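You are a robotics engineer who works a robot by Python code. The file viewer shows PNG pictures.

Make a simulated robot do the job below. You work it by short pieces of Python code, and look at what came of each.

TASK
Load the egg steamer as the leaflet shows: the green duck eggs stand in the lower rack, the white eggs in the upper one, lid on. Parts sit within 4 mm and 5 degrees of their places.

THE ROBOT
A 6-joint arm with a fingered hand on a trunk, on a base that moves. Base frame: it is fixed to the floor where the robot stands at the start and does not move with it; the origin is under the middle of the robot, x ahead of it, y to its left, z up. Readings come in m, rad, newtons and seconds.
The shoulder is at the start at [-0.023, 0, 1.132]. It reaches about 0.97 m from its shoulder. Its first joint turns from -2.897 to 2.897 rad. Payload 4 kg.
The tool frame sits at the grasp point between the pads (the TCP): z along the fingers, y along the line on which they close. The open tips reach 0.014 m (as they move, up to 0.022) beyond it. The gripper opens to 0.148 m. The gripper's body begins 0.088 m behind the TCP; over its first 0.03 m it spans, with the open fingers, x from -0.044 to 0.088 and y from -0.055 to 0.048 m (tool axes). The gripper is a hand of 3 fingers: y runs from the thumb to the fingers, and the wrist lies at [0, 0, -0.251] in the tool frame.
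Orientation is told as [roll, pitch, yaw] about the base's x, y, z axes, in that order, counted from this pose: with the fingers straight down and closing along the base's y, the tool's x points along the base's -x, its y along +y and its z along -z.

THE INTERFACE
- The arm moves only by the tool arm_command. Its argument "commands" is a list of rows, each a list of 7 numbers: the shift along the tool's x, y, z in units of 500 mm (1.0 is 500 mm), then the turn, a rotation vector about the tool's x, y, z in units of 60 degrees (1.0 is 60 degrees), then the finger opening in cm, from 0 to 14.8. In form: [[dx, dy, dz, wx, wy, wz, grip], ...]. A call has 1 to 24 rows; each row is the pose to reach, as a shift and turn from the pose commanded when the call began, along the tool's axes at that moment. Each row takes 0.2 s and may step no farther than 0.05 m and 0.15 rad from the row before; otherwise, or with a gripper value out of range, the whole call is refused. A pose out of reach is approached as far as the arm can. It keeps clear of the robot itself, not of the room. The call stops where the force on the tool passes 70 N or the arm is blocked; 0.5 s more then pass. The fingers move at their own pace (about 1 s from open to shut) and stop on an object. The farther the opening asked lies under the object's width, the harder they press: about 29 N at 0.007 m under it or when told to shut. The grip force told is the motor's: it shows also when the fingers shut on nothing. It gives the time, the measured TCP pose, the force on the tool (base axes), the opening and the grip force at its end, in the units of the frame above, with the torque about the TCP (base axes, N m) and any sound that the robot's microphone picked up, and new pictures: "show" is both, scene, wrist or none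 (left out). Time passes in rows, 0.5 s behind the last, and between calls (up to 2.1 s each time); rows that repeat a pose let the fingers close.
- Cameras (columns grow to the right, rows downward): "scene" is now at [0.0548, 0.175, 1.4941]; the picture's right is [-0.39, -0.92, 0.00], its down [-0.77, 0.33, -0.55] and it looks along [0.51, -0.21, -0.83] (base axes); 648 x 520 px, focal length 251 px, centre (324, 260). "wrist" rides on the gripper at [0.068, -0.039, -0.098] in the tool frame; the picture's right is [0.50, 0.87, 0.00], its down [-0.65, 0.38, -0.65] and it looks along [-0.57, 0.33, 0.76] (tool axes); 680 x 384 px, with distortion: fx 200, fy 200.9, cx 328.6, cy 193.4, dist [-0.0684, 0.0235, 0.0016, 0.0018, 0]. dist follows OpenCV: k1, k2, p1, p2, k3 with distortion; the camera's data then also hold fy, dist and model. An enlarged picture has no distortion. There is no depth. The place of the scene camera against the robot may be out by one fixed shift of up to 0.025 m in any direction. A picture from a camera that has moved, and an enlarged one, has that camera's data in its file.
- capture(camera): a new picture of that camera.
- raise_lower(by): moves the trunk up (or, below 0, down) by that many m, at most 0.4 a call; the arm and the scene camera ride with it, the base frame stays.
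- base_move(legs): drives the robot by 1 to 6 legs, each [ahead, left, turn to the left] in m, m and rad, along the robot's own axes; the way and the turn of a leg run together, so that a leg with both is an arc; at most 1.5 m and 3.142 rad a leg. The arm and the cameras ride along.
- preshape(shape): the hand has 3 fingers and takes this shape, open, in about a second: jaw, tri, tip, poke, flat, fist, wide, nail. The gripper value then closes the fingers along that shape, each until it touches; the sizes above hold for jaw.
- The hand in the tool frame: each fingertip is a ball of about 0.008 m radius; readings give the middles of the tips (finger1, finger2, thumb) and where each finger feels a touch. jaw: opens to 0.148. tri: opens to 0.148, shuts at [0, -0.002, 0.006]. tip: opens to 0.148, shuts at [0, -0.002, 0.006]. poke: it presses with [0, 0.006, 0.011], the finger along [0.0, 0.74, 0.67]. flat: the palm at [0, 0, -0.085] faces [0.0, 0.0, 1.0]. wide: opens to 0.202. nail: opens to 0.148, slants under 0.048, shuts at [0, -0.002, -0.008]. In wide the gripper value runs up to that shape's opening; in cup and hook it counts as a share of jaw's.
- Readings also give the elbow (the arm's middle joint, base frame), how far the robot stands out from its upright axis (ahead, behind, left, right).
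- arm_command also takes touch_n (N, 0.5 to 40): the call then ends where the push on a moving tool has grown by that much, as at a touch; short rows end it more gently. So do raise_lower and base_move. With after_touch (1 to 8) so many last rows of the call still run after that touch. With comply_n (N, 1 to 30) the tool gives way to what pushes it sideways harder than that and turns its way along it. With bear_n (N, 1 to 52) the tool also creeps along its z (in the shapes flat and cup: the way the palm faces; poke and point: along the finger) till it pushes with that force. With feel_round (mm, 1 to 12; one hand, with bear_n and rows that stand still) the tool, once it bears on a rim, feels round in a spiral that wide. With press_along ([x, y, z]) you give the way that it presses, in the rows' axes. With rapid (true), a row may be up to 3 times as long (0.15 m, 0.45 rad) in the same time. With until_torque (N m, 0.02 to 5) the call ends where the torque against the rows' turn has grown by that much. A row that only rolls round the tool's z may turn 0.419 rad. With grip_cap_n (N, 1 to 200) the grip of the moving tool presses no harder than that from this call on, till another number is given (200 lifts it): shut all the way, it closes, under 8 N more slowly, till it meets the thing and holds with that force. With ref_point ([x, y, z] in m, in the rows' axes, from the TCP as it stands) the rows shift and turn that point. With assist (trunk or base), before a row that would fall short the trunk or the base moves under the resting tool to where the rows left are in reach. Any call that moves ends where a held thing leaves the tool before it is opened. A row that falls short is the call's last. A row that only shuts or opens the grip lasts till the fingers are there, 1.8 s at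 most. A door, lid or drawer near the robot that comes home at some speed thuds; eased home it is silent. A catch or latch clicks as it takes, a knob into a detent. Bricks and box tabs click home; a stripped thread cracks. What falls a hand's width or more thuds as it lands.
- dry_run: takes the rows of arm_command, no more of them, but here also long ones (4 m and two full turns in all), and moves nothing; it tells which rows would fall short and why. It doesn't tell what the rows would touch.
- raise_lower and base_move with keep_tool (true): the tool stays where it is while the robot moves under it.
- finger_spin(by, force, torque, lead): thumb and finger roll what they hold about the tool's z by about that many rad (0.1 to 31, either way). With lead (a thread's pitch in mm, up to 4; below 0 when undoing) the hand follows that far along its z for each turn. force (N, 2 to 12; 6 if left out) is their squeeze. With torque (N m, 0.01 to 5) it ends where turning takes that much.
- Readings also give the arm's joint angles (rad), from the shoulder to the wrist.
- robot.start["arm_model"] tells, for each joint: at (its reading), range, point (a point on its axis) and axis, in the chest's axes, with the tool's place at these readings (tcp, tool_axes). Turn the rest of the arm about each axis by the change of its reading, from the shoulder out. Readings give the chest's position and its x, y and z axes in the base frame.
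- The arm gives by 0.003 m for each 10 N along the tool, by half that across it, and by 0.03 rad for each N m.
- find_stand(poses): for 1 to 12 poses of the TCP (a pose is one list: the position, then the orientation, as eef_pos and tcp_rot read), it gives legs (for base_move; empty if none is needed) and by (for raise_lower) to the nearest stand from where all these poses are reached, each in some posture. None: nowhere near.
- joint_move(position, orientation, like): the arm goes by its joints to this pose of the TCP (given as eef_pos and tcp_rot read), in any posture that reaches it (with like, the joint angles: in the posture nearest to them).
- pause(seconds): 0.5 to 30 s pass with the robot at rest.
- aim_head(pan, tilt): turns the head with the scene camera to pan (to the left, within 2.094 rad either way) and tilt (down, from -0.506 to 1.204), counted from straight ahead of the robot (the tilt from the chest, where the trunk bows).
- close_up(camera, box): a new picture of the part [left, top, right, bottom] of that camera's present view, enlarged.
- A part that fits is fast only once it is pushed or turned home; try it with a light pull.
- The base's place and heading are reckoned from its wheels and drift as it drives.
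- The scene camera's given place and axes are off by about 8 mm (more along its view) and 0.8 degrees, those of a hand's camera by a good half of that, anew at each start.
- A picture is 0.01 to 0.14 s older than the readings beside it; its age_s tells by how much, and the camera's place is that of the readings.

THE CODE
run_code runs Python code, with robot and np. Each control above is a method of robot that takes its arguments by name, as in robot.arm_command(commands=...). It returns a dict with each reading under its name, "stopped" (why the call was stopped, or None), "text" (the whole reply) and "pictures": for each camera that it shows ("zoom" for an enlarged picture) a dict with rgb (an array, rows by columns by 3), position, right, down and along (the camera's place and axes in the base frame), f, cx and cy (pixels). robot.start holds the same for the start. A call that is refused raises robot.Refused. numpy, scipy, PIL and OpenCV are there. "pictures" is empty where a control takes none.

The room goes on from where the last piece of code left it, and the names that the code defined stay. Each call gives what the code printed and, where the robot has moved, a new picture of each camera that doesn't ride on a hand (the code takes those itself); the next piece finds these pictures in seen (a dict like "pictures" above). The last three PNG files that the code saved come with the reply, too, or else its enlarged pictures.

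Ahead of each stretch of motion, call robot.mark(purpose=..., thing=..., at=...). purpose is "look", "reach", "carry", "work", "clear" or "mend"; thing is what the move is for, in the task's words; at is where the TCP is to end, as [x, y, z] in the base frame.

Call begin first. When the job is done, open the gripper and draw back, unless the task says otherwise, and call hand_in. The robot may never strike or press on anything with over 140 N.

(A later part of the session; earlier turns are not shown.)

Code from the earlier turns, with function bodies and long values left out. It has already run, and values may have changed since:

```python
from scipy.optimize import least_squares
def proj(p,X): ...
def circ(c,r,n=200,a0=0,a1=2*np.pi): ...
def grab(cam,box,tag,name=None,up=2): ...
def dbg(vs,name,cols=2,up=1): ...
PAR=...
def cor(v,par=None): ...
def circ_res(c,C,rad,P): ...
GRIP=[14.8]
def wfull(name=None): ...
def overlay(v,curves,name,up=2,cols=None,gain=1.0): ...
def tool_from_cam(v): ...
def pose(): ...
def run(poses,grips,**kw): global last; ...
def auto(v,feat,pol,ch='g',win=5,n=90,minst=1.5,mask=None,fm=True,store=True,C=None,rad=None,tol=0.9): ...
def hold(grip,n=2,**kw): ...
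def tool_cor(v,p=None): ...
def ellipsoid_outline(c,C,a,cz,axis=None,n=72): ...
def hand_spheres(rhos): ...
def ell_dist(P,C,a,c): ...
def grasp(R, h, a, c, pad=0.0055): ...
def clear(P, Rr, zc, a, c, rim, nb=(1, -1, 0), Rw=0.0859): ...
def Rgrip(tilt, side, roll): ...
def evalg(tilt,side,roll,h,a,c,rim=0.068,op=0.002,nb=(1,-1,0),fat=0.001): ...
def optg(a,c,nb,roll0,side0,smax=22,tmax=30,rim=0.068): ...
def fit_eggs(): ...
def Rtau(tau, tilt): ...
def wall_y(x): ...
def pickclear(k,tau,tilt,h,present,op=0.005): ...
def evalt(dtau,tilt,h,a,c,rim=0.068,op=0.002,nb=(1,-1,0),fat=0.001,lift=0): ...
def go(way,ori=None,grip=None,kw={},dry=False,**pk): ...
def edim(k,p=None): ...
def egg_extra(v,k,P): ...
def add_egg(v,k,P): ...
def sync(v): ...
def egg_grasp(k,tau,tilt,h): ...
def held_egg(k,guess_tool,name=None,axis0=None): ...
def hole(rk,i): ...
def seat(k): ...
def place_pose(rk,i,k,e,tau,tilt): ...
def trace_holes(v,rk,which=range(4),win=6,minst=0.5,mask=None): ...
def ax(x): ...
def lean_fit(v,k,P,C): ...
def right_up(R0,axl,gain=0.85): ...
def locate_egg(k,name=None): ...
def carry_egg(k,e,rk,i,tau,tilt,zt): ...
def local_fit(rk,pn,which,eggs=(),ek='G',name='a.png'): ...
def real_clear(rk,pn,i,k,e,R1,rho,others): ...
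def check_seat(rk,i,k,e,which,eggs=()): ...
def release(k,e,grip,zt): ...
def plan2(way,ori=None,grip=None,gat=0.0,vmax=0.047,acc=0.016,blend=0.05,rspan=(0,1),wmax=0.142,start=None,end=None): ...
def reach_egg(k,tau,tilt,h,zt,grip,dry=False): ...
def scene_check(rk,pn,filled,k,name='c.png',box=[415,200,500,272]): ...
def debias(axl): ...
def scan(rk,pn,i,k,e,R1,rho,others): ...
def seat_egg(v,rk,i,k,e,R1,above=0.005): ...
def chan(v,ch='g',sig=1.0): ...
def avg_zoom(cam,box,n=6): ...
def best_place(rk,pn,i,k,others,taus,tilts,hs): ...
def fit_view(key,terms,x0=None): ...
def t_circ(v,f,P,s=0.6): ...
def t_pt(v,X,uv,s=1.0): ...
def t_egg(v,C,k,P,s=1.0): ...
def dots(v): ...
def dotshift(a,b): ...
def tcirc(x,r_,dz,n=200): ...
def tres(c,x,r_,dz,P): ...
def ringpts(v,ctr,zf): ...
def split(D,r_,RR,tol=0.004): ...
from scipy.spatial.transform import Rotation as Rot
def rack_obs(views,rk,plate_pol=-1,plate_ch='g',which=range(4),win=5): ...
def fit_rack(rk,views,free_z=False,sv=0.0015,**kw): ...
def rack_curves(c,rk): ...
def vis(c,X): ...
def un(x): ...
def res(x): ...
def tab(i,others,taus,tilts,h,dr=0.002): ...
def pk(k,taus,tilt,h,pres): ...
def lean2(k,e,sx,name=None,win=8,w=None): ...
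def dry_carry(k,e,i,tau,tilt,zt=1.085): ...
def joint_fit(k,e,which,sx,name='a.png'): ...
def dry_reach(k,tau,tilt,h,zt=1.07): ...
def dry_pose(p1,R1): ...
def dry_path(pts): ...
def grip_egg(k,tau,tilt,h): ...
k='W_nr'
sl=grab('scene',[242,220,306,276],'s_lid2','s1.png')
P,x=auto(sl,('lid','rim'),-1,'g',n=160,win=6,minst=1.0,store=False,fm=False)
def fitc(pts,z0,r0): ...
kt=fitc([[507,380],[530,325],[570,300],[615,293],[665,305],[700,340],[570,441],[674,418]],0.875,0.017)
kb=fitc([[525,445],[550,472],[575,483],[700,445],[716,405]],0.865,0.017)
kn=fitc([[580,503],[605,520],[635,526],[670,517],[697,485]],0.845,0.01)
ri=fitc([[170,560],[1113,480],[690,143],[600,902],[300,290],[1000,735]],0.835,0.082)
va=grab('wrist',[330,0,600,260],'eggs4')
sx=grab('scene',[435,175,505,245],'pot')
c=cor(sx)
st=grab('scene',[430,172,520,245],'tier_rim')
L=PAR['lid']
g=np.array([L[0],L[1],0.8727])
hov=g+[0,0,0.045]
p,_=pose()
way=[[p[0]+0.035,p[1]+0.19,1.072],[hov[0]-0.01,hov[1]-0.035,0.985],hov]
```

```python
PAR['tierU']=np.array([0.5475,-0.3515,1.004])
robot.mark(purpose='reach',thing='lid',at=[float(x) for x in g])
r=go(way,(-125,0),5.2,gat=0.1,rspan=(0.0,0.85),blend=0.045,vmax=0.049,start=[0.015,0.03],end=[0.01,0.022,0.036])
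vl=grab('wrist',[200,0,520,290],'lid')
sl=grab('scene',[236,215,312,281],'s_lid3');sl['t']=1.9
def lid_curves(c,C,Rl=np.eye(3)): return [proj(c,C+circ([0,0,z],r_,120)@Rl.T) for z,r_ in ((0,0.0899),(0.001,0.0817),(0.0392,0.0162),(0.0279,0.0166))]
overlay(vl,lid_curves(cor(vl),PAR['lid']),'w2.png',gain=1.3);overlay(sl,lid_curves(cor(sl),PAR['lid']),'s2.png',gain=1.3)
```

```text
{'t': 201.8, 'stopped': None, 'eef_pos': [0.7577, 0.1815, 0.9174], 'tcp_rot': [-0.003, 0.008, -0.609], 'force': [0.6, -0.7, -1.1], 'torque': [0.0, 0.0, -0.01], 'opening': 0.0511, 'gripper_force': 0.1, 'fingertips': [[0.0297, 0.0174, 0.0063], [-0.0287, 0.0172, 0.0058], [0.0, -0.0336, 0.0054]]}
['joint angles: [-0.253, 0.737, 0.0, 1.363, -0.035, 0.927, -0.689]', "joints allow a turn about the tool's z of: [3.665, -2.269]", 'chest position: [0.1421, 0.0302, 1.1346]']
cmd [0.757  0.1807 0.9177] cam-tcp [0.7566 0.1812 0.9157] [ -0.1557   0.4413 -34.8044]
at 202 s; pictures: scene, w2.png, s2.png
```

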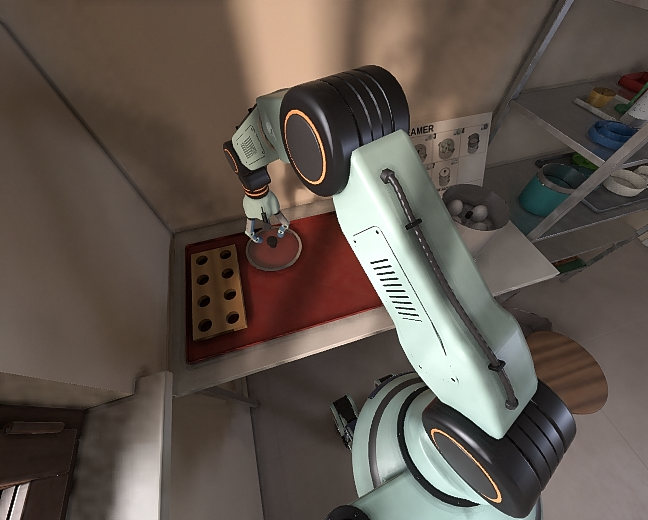

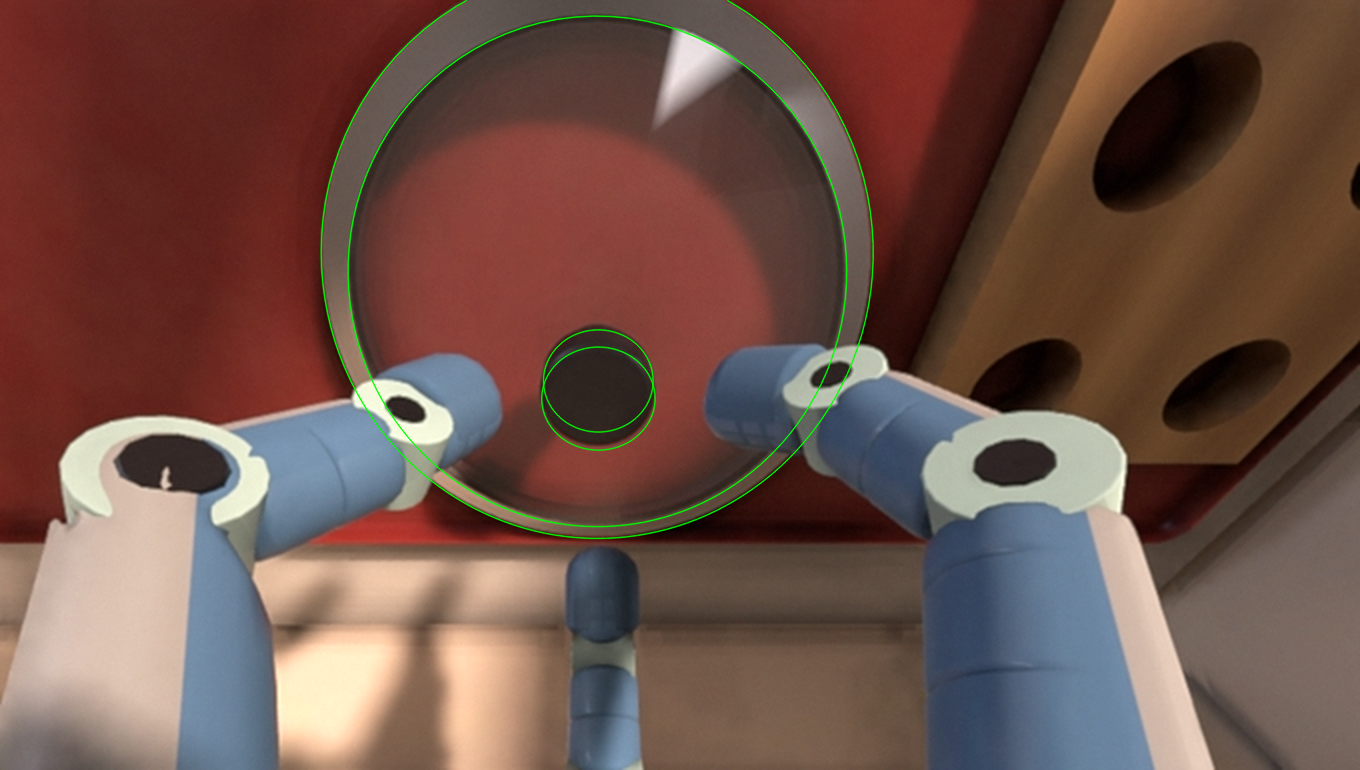

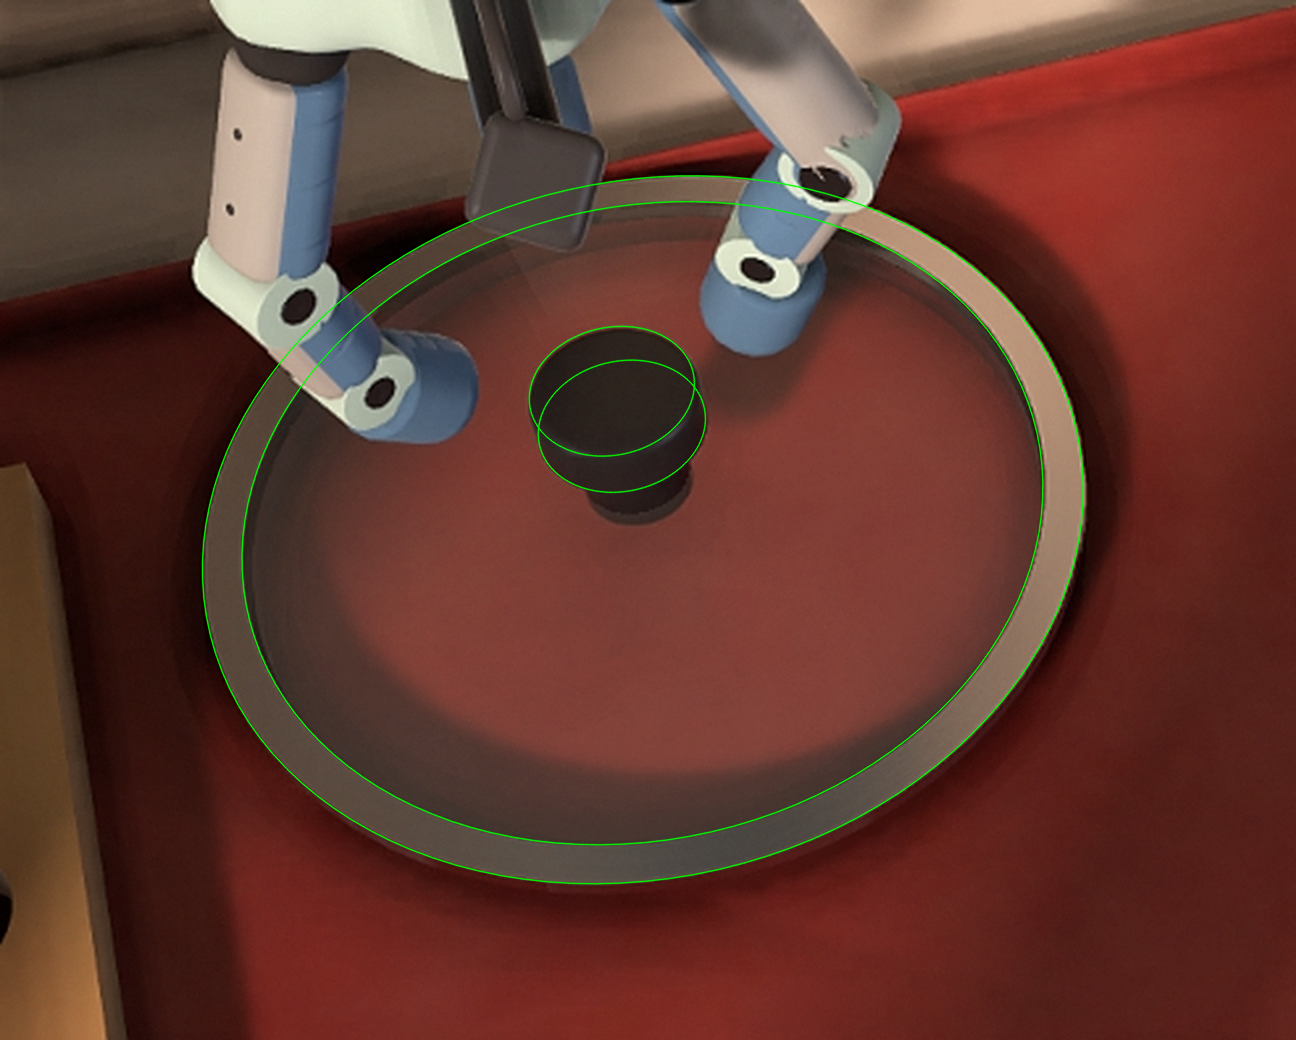

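```python
def lid_obs(v,C,fm=True,win=5):
    v['dbg']=[];o=[]
    r_=auto(v,'out',-1,'g',n=160,win=win,minst=1.0,store=False,fm=fm,C=C,rad=0.0899)
    if r_ is not None: o.append((0.0,0.0899,r_[0]))
    r_=auto(v,'in',1,'l',n=160,win=win,minst=1.0,store=False,fm=fm,C=C+[0,0,0.0003],rad=0.0818)
    if r_ is not None: o.append((0.0003,0.0818,r_[0]))
    return o
ow=lid_obs(vl,PAR['lid'])
key='vw_%.1f'%vl['t']
def res(x):
    p=dict(PAR);p[key]=x;c=cor(vl,p)
    return np.concatenate([x[:3]/0.002,x[3:]/0.003]+[circ_res(c,PAR['lid']+[0,0,z],r_,P)/0.6*np.sqrt(min(1,25/len(P))) for z,r_,P in ow])
s=least_squares(res,np.zeros(6),x_scale=0.001,loss='soft_l1');PAR[key]=s.x;print(s.x,s.cost)
t0,R0=tool_cor(vl);print(t0)
vk=grab('wrist',[300,115,360,175],'knob')
overlay(vk,lid_curves(cor(vk),PAR['lid'])[2:],'w2.png',gain=1.6);dbg([vl],'a.png',cols=1,up=2)
```

```text
out 115 shift mm [-0.6 -0.2 -0.6]
in 121 shift mm [-0.6 -0.2 -0.4]
[ 0.0003  0.0003  0.0011 -0.0003  0.0007  0.0001] 1.8328387822165846
[0.7569 0.1814 0.9167]
at 202 s; pictures: w2.png, a.png
```

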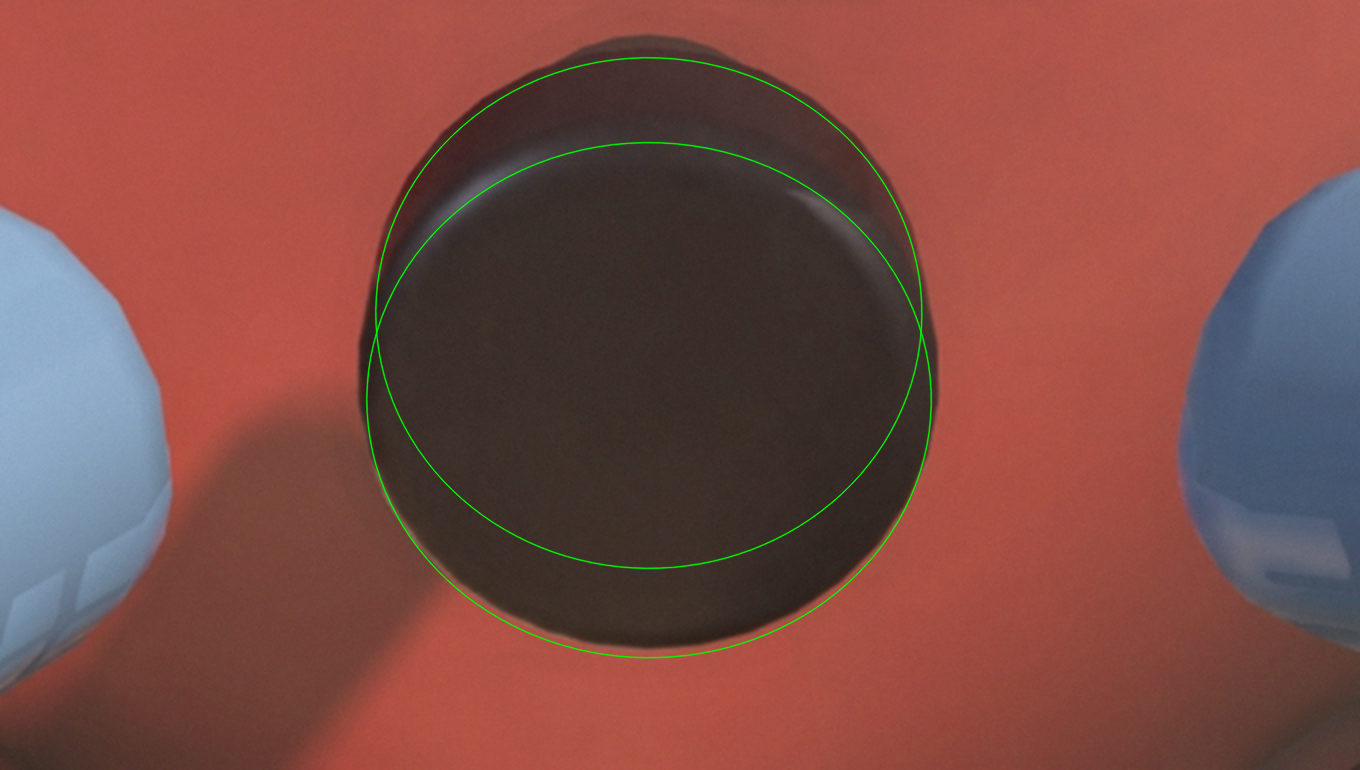

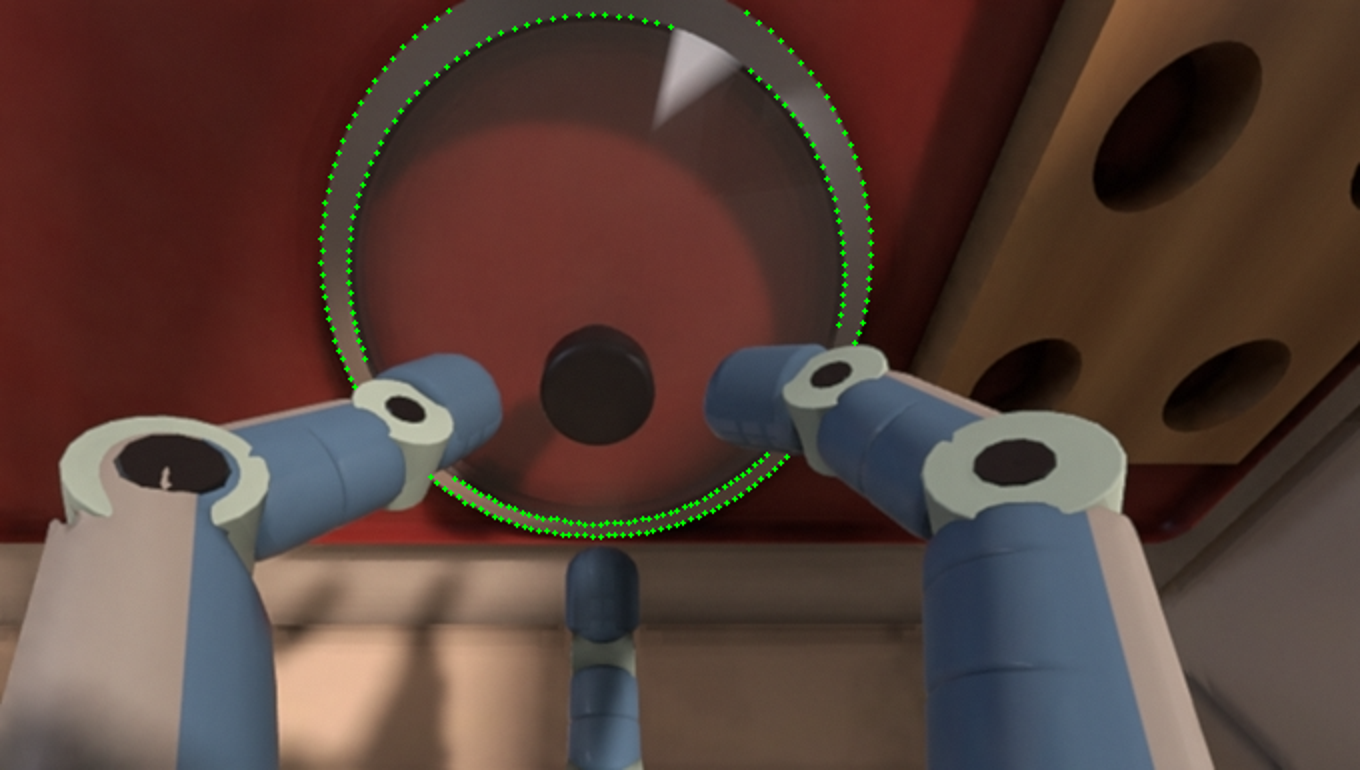

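```python
sync(vl)
R=pose()[1];g=np.array([L[0],L[1],0.8722])-R@np.array([0,0.0008,0])
r=go([g+[0,0,0.02],g],acc=0.008,blend=0.01)
def lid_in_tool(C0,name=None):
    v=grab('wrist',[150,0,550,300],'lid');key='vw_%.1f'%v['t'];o=lid_obs(v,C0,win=6);c=cor(v)
    s=least_squares(lambda x:np.concatenate([tres(c,x,r_,z,P)/0.6*np.sqrt(min(1,25/len(P))) for z,r_,P in o]+[x[3:]/0.05]),np.r_[C0,0,0],x_scale=[0.001]*3+[0.01]*2,loss='soft_l1')
    t0,R0=tool_cor(v);el=R0.T@(s.x[:3]-t0);Rl=R0.T@Rot.from_rotvec([s.x[3],s.x[4],0]).as_matrix()
    print('lid in tool',el,'tilt deg',np.round(np.degrees(s.x[3:]),2),'lid',s.x[:3],'cost',round(s.cost,1))
    if name: dbg([v],name,cols=1,up=2)
    return el,Rl,v,o
el,Rl,v_,o_=lid_in_tool(PAR['lid'],'a.png')
if np.hypot(el[0],el[1]-0.0008)<0.0025 and abs(el[2]-0.0375)<0.0025:
    hold(0.0,3,grip_cap_n=25)
    el,Rl,v_,o_=lid_in_tool(PAR['lid'],'a.png')
sl=grab('scene',[236,215,312,281],'s_lid3','s1.png');sl['t']=1.9
```

```text
true-cmd mm [-0.1  0.7 -1. ] rot deg [0.11 0.49 0.2 ]
{'t': 203.3, 'stopped': None, 'eef_pos': [0.7574, 0.1793, 0.8736], 'tcp_rot': [-0.001, 0.006, -0.606], 'force': [-0.1, -0.6, 0.4], 'torque': [-0.01, 0.02, 0.01], 'opening': 0.0511, 'gripper_force': 0.1, 'fingertips': [[0.0297, 0.0174, 0.0063], [-0.0287, 0.0172, 0.0058], [0.0, -0.0336, 0.0054]]}
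['joint angles: [-0.248, 0.803, 0.0, 1.374, -0.035, 0.848, -0.693]', "joints allow a turn about the tool's z of: [3.665, -2.269]", 'chest position: [0.1421, 0.0302, 1.1346]']
cmd [0.7565 0.1801 0.8722] cam-tcp [0.7567 0.1803 0.8733] [ -0.0427   0.4892 -34.8537]
out 99 shift mm [0.5 1.3 0.2]
in 105 shift mm [0.6 1.3 0.4]
lid in tool [0.0003 0.0016 0.038 ] tilt deg [ 0.09 -0.19] lid [0.7571 0.182  0.8353] cost 3.5
{'t': 205.0, 'stopped': None, 'eef_pos': [0.7572, 0.1794, 0.8733], 'tcp_rot': [-0.001, 0.008, -0.606], 'force': [-0.4, 0.1, -0.6], 'torque': [0.02, 0.02, -0.03], 'opening': 0.029, 'gripper_force': 17.7, 'fingertips': [[0.0197, 0.0115, 0.0057], [-0.0189, 0.0109, 0.0055], [-0.0002, -0.0201, 0.0052]]}
['mean force: [0.0, 0.1, 0.06]', 'touch: [[0.0151, 0.0083, 0.0064], [-0.0145, 0.0089, 0.0064], [0.0009, -0.0157, 0.005]]', 'joint angles: [-0.248, 0.805, 0.0, 1.374, -0.033, 0.848, -0.695]', "joints allow a turn about the tool's z of: [3.665, -2.269]", 'chest position: [0.1421, 0.0302, 1.1346]']
cmd [0.7565 0.1801 0.8722] cam-tcp [0.7566 0.1804 0.8729] [ -0.0435   0.5344 -34.8575]
out 98 shift mm [0.7 1.  0.2]
in 103 shift mm [0.8 1.  0.4]
lid in tool [-0.0003  0.0015  0.0377] tilt deg [ 0.12 -0.18] lid [0.7574 0.1817 0.8353] cost 3.6
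at 205 s; pictures: scene, a.png, s1.png
```

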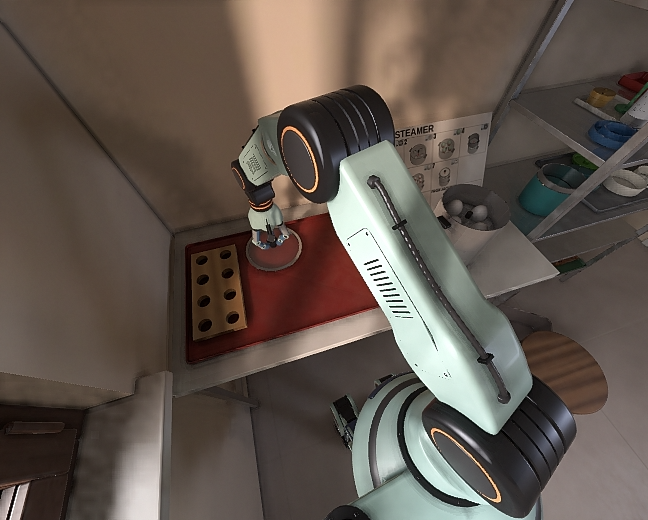

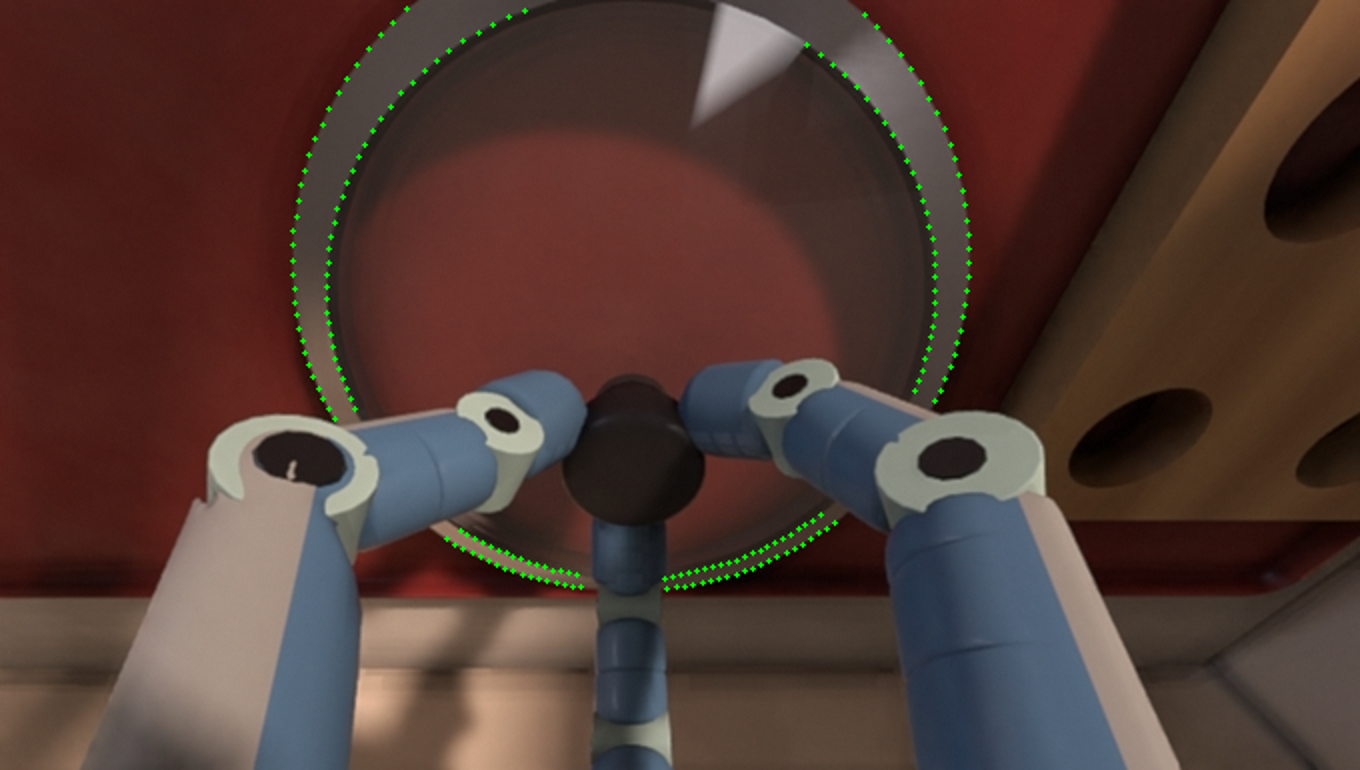

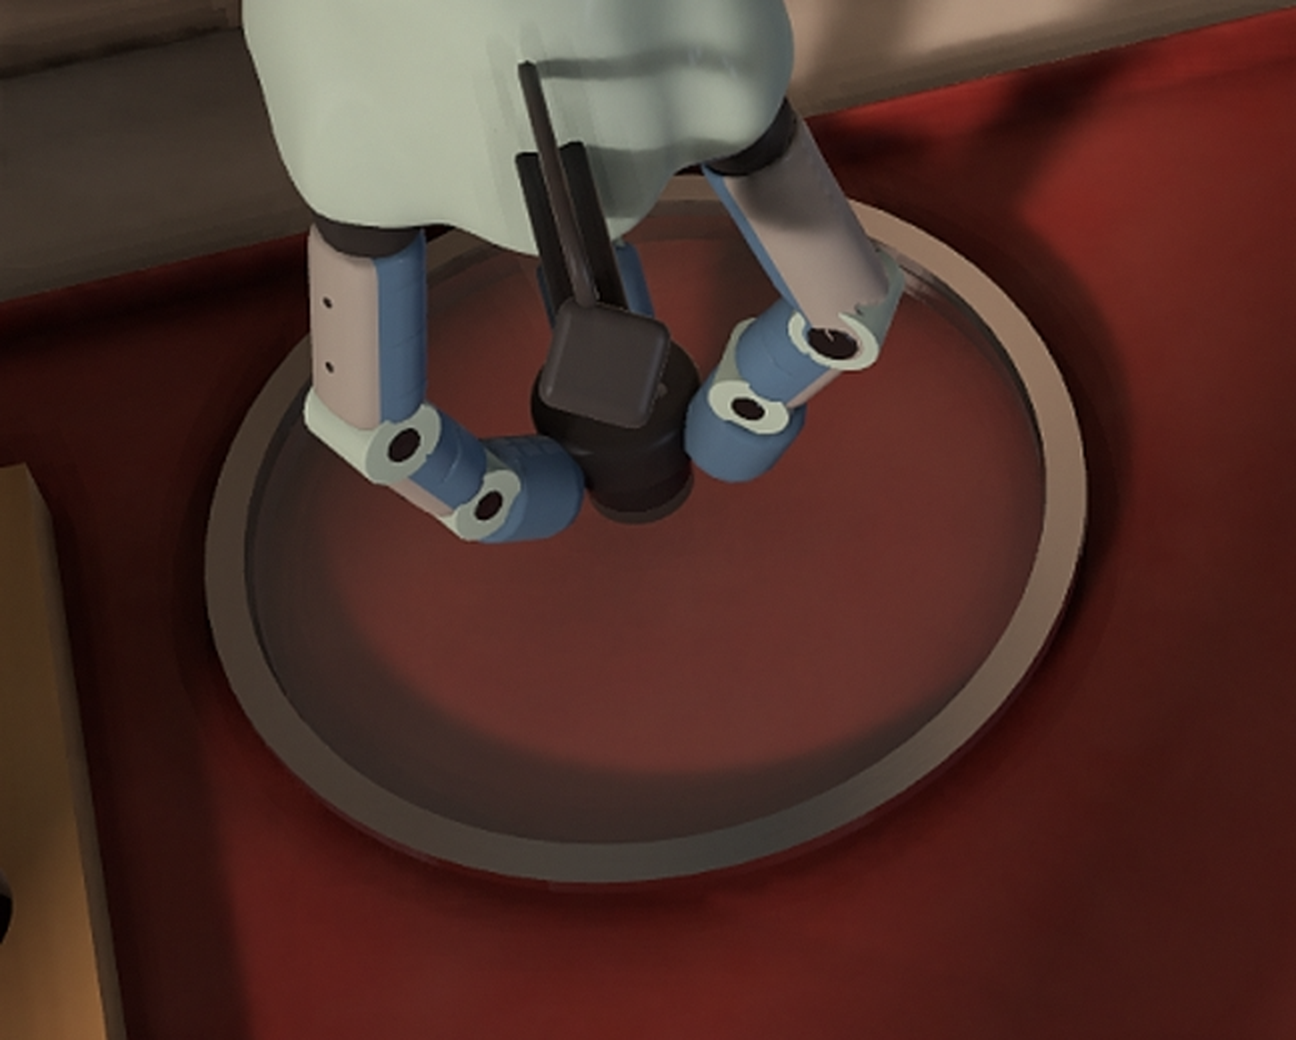

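```python
p,R=pose()
tg=np.r_[PAR['tierU'][:2],1.066]-np.r_[(R@el)[:2],0]
robot.mark(purpose='carry',thing='lid',at=[float(tg[0]),float(tg[1]),1.046])
r=go([p+[0,0,0.03]],acc=0.006)
vv=wfull();tt,RR=tool_from_cam(vv)
el2,Rl2,v_,o_=lid_in_tool(PAR['lid']+[0,0,0.03])
if np.linalg.norm(el2-el)<0.0025 and not r['stopped']:
    way=[[p[0],p[1],0.965],[0.585,-0.09,1.088],[tg[0],tg[1],1.088],tg]
    r=go(way,blend=0.05,acc=0.011)
    wfull('w1.png')
    sl=grab('scene',[425,150,525,255],'s_lid4','s1.png');sl['t']=1.9
```

```text
{'t': 206.5, 'stopped': None, 'eef_pos': [0.7578, 0.1791, 0.9037], 'tcp_rot': [-0.001, 0.006, -0.606], 'force': [0.0, -0.7, -2.2], 'torque': [0.0, -0.01, 0.0], 'opening': 0.0289, 'gripper_force': 25.2, 'fingertips': [[0.019, 0.0118, 0.006], [-0.0183, 0.0116, 0.005], [-0.0004, -0.0184, 0.0049]]}
['touch: [[0.0158, 0.0076, 0.0054], [-0.0139, 0.0107, 0.0047], [0.0002, -0.0154, 0.0045]]', 'joint angles: [-0.251, 0.756, 0.0, 1.372, -0.033, 0.899, -0.691]', "joints allow a turn about the tool's z of: [3.665, -2.269]", 'chest position: [0.1423, 0.0302, 1.1346]']
cmd [0.7565 0.1801 0.9022] cam-tcp [0.7562 0.1805 0.9026] [ -0.0113   0.4173 -34.8244]
out 68 shift mm [ 0.4  0.4 -0.2]
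in 102 shift mm [0.8 0.5 0.4]
lid in tool [-0.0003  0.0016  0.0377] tilt deg [-0.9  -0.92] lid [0.7571 0.1818 0.8649] cost 7.0
{'t': 210.5, 'stopped': None, 'eef_pos': [0.5466, -0.353, 1.0694], 'tcp_rot': [0.0, 0.008, -0.606], 'force': [0.6, 0.7, -2.2], 'torque': [0.0, 0.02, 0.04], 'opening': 0.0286, 'gripper_force': 25.1, 'fingertips': [[0.019, 0.0118, 0.006], [-0.018, 0.011, 0.0051], [-0.0004, -0.0184, 0.0049]]}
['touch: [[0.0156, 0.0082, 0.0054], [-0.0141, 0.0101, 0.0048], [-0.0006, -0.0153, 0.0048]]', 'joint angles: [0.833, 0.415, 0.0, 1.539, 0.101, 1.112, -1.838]', "joints allow a turn about the tool's z of: [4.712, -1.047]", 'chest position: [0.1422, 0.0301, 1.1346]']
cmd [ 0.5464 -0.3526  1.066 ] cam-tcp [ 0.5465 -0.3532  1.0668] [ -0.0568   0.4802 -34.8008]
at 211 s; pictures: scene, w1.png, s1.png
```

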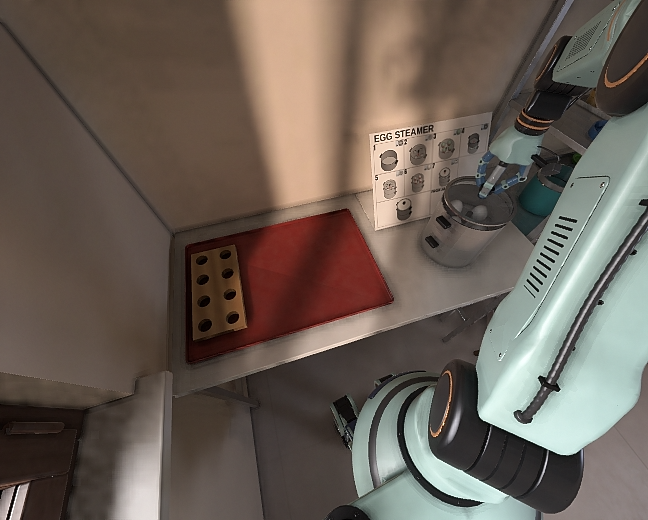

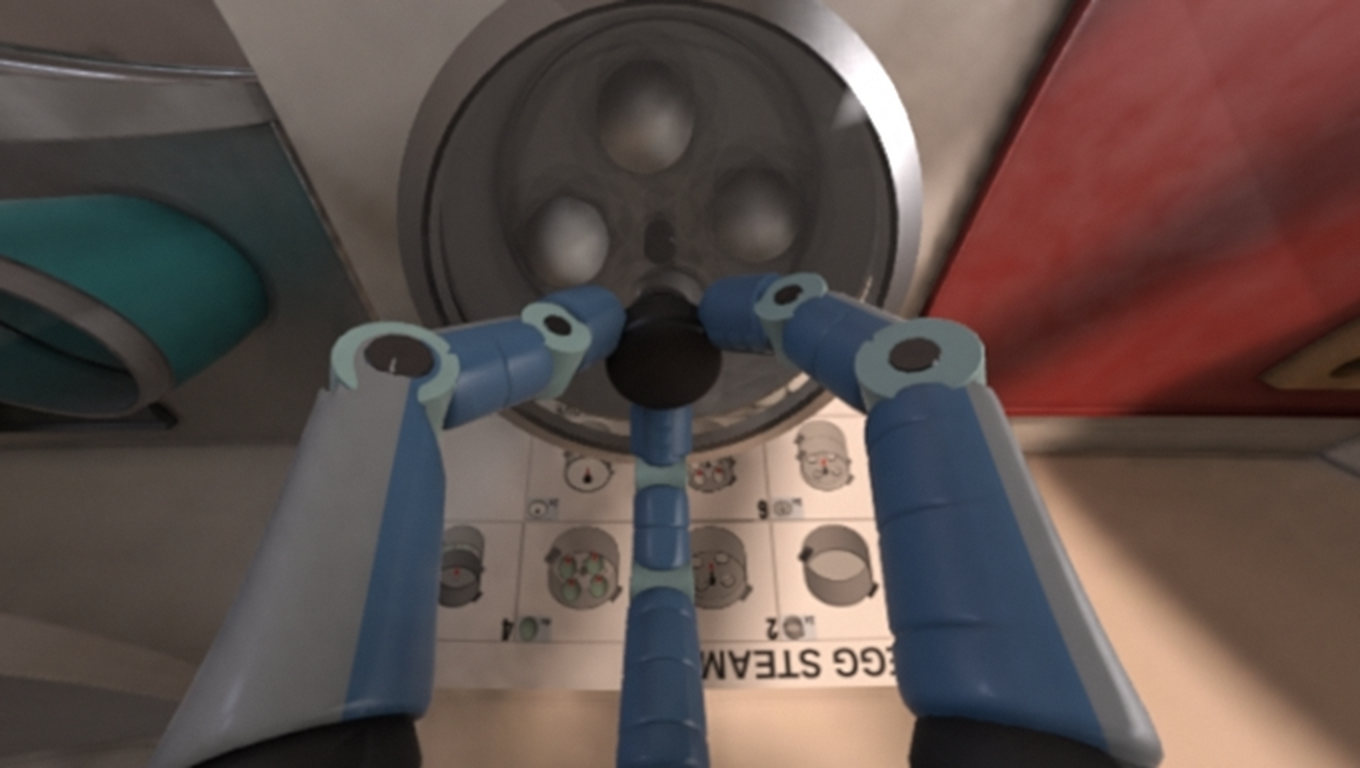

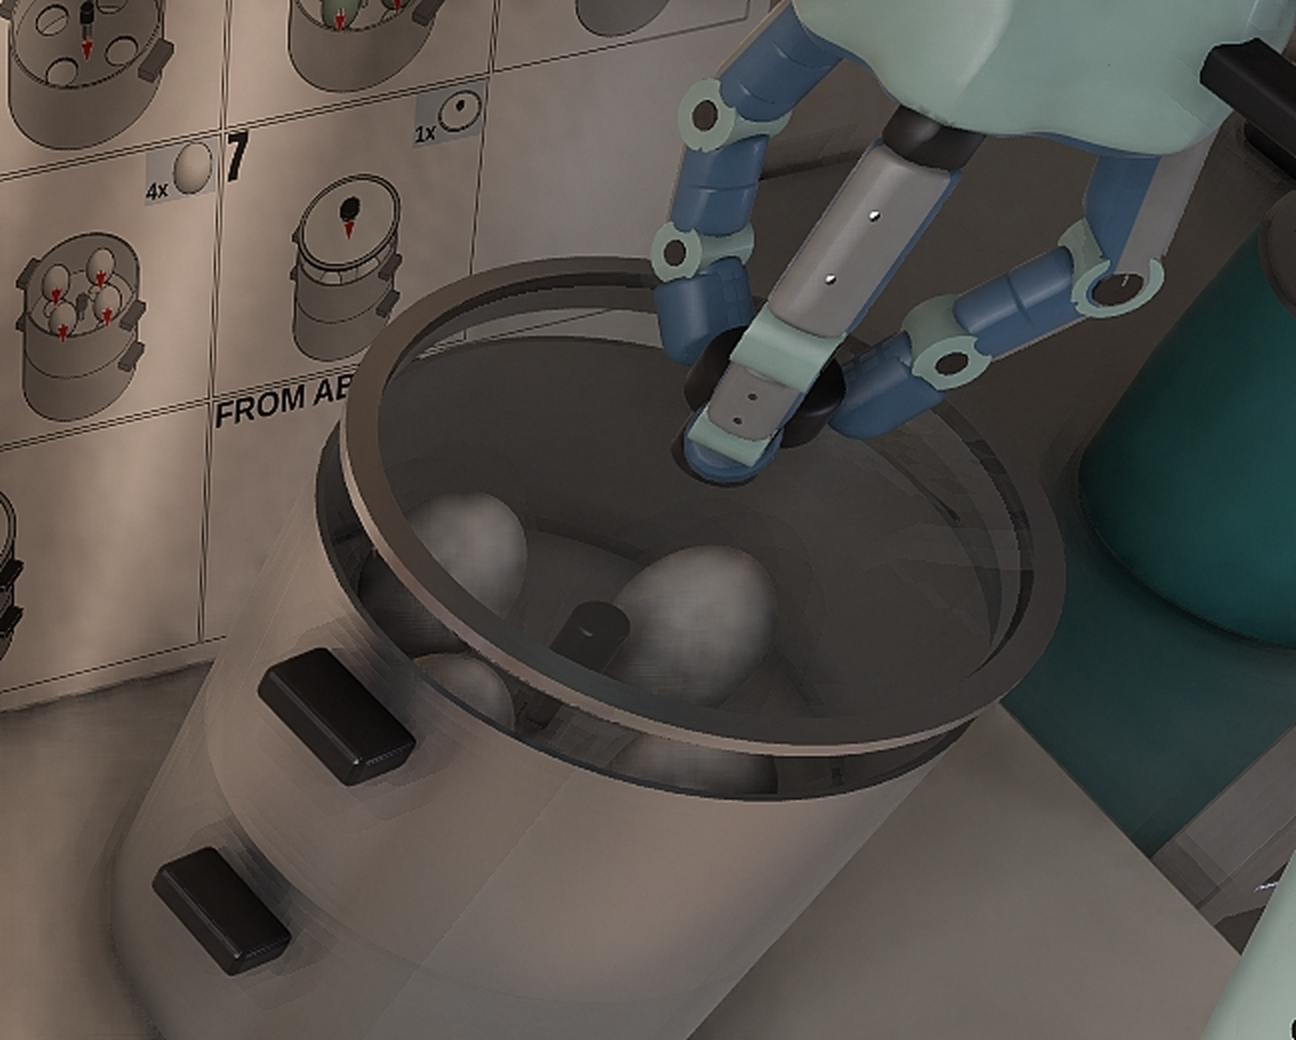

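```python
vv=grab('wrist',[150,0,550,300],'lid');t0,R0=tool_cor(vv);C0=t0+R0@el2
vv['dbg']=[];o=[]
r_=auto(vv,'out',0,'l',n=160,win=4,minst=0.8,store=False,C=C0,rad=0.0899);o.append((0,0.0899,r_[0]))
r_=auto(vv,'in',1,'l',n=160,win=4,minst=0.8,store=False,C=C0+[0,0,0.0003],rad=0.0818);o.append((0.0003,0.0818,r_[0]))
c=cor(vv)
s=least_squares(lambda x:np.concatenate([tres(c,x,r_,z,P)/0.6*np.sqrt(min(1,25/len(P))) for z,r_,P in o]+[x[3:]/0.05]),np.r_[C0,0,0],x_scale=[0.001]*3+[0.01]*2,loss='soft_l1')
xl=s.x;print('wrist lid',xl[:3],np.degrees(xl[3:]),s.cost,'in tool',R0.T@(xl[:3]-t0))
cs=cor(sl)
overlay(sl,[proj(cs,tcirc(xl,0.0899,0)),proj(cs,tcirc(xl,0.0818,0.0003)),proj(cs,tcirc(xl,0.0899,-0.0035)),proj(cs,circ(PAR['tierU'],0.0884,200))],'s2.png',gain=1.6,cols=[(0,255,0)]*3+[(255,0,0)])
overlay(vv,[proj(c,tcirc(xl,0.0899,0)),proj(c,tcirc(xl,0.0818,0.0003)),proj(c,circ(PAR['tierU'],0.0859,200)),proj(c,circ(PAR['tierU'],0.0884,200))]+[ellipsoid_outline(c,hole('rU',i)+[0,0,seat('W')],*edim('W')) for i in range(4)],'w2.png',gain=1.6,cols=[(0,255,0)]*2+[(255,0,0)]*6)
```

```text
out 72 shift mm [ 1.2 -0.3 -0.3]
in 87 shift mm [ 1.2 -0.2  0.1]
wrist lid [ 0.548  -0.3519  1.0286] [-0.5397 -1.1566] 7.515457226369499 in tool [-0.0009  0.002   0.0382]
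at 211 s; pictures: s2.png, w2.png
```

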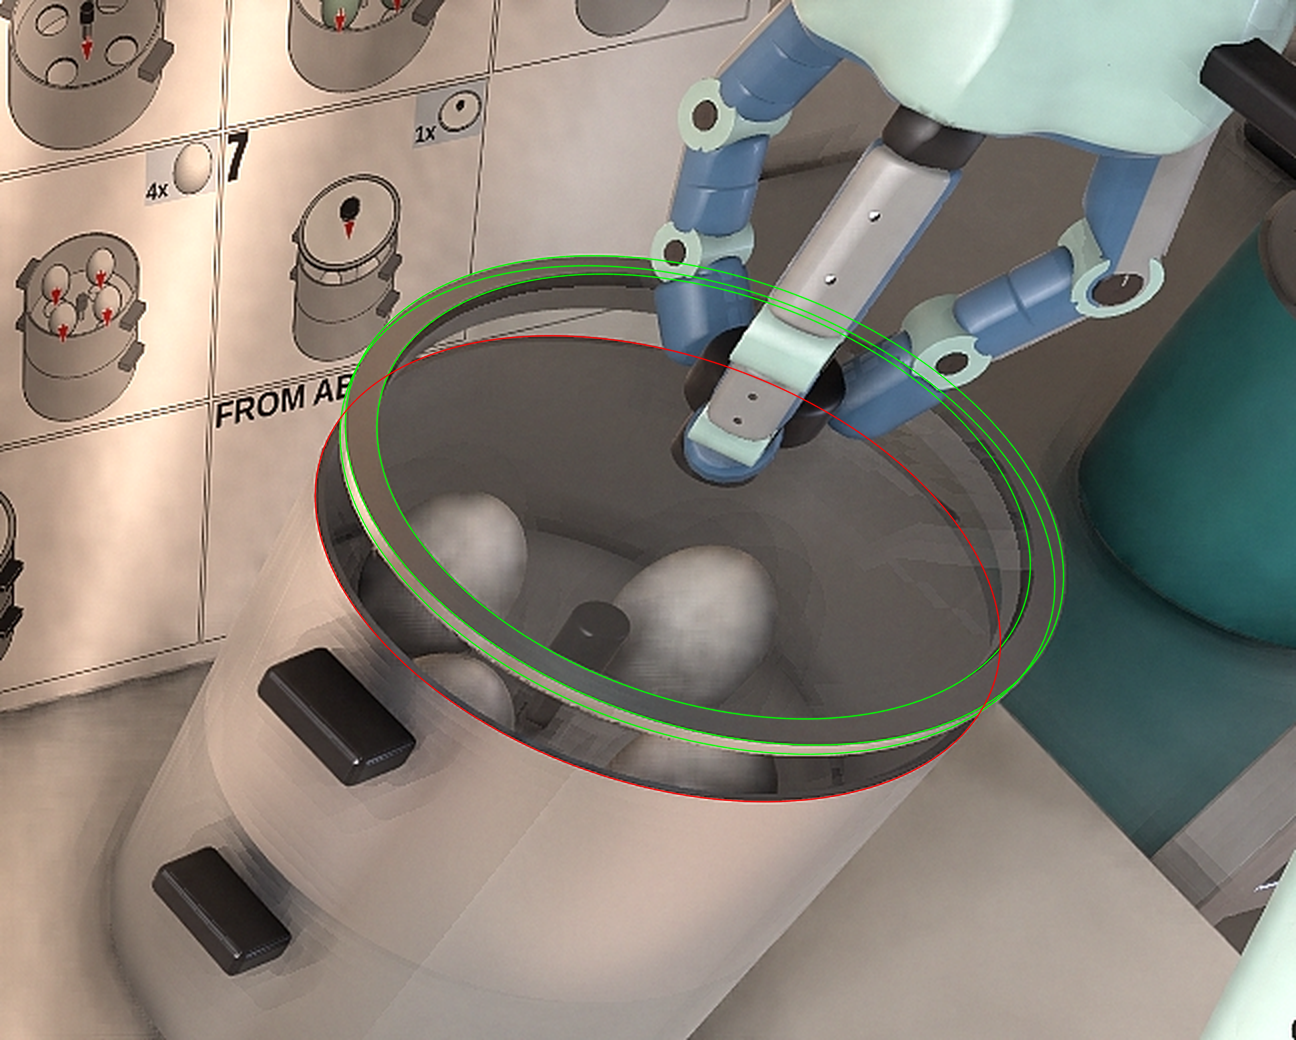

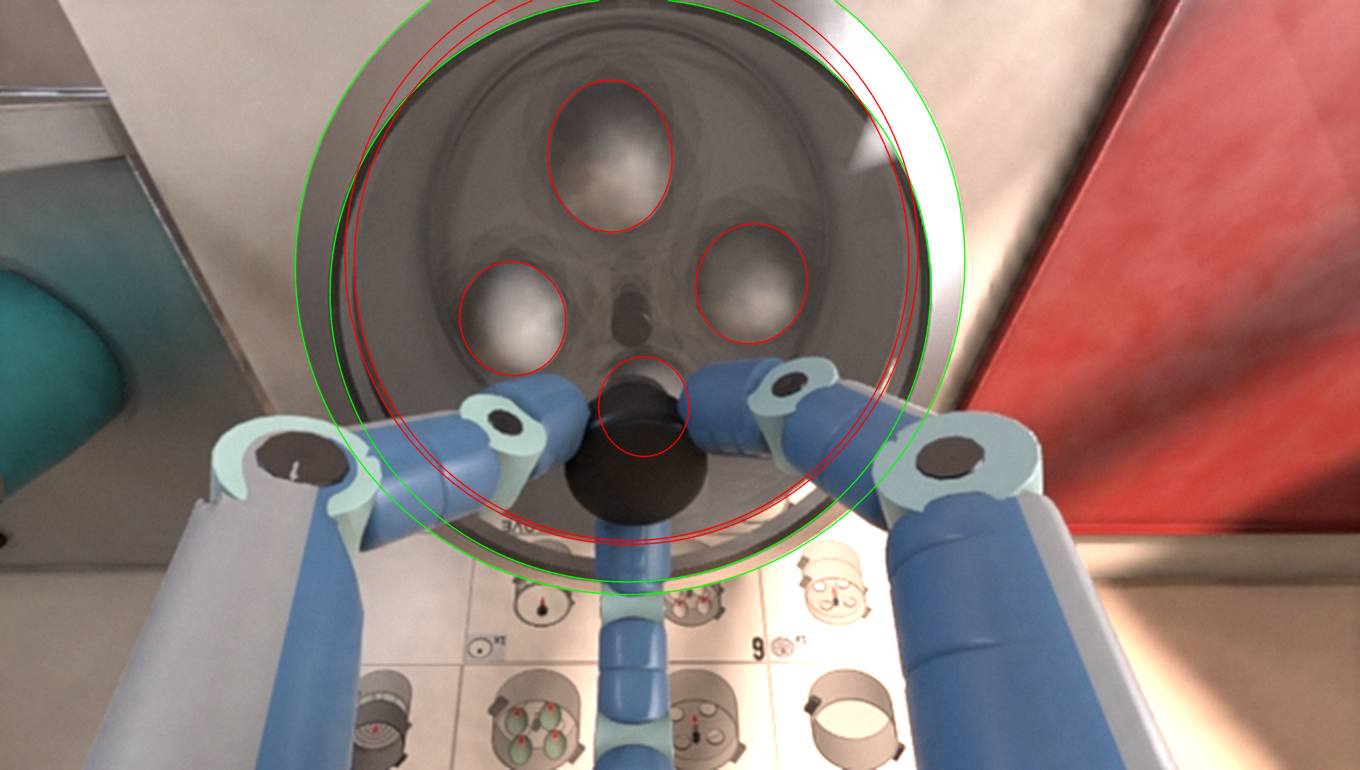

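```python
p,R=pose();Cl=np.array([0.548,-0.3521,1.0286]);rv=np.array([-xl[3],-xl[4],0])*0.9
off=t0-xl[:3]
poses=[]
for s_,dz in [(0.5,0.003),(0.9,0.007),(1,0.0115),(1,0.0155),(1,0.0185),(1,0.021),(1,0.0235),(1,0.026),(1,0.0285)]:
    Rc=Rot.from_rotvec(rv*s_).as_matrix()
    Cn=Cl+np.r_[(PAR['tierU'][:2]-Cl[:2])*s_,-dz]
    poses.append((p+(Cn+Rc@off)-(Cl+off),Rc@R))
print(poses[-1][0]-p)
r=run(poses,[GRIP[0]]*len(poses),touch_n=7)
wfull('w1.png')
sl=grab('scene',[425,165,520,260],'s_lid5','s1.png');sl['t']=1.9;cs=cor(sl)
x0=np.r_[PAR['tierU']+[0,0,0.0035],0,0]
overlay(sl,[proj(cs,tcirc(x0,0.0899,0)),proj(cs,tcirc(x0,0.0818,0.0003)),proj(cs,tcirc(x0,0.0899,-0.0035))],'s2.png',gain=1.6)
print(r['text'][-400:])
```

```text
[ 0.0002  0.0003 -0.0285]
{'t': 212.8, 'stopped': "stopped in row 9: the force on the tool changed by as much as was asked; the commanded pose now lies on the row's line, as far along as the tool got", 'eef_pos': [0.5485, -0.3535, 1.0459], 'tcp_rot': [-0.005, 0.023, -0.607], 'force': [0.8, -0.3, -1.8], 'torque': [0.03, 0.01, -0.02], 'opening': 0.0287, 'gripper_force': 24.5, 'fingertips': [[0.019, 0.0118, 0.006], [-0.018, 0.011, 0.0051], [-0.0004, -0.0184, 0.0049]]}
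['touch: [[0.015, 0.0074, 0.0058], [-0.0147, 0.0098, 0.0046], [0.0003, -0.0148, 0.0052]]', 'joint angles: [0.826, 0.445, 0.0, 1.553, 0.094, 1.08, -1.831]', "joints allow a turn about the tool's z of: [4.712, -1.047]", 'chest position: [0.1421, 0.0301, 1.1346]', "stopped in row 9: the force on the tool changed by as much as was asked; the commanded pose now lies on the row's line, as far along as the tool got"]
cmd [ 0.5469 -0.3533  1.0455] cam-tcp [ 0.5454 -0.353   1.0452] [ -0.3668   1.5128 -34.8354]
1, 0.036]
robot x, y, heading: [0.1947, 0.0265, 0.002]
stands out: [0.418, 0.274, 0.353, 0.444]
chest position: [0.1421, 0.0301, 1.1346]
chest axes: [[0.992, 0.0008, -0.1261], [-0.0008, 1.0, 0.0], [0.1261, 0.0001, 0.992]]
head pan, tilt: [-0.4, 0.988]
stopped in row 9: the force on the tool changed by as much as was asked; the commanded pose now lies on the row's line, as far along as the tool got
at 213 s; pictures: scene, w1.png, s1.png, s2.png
```

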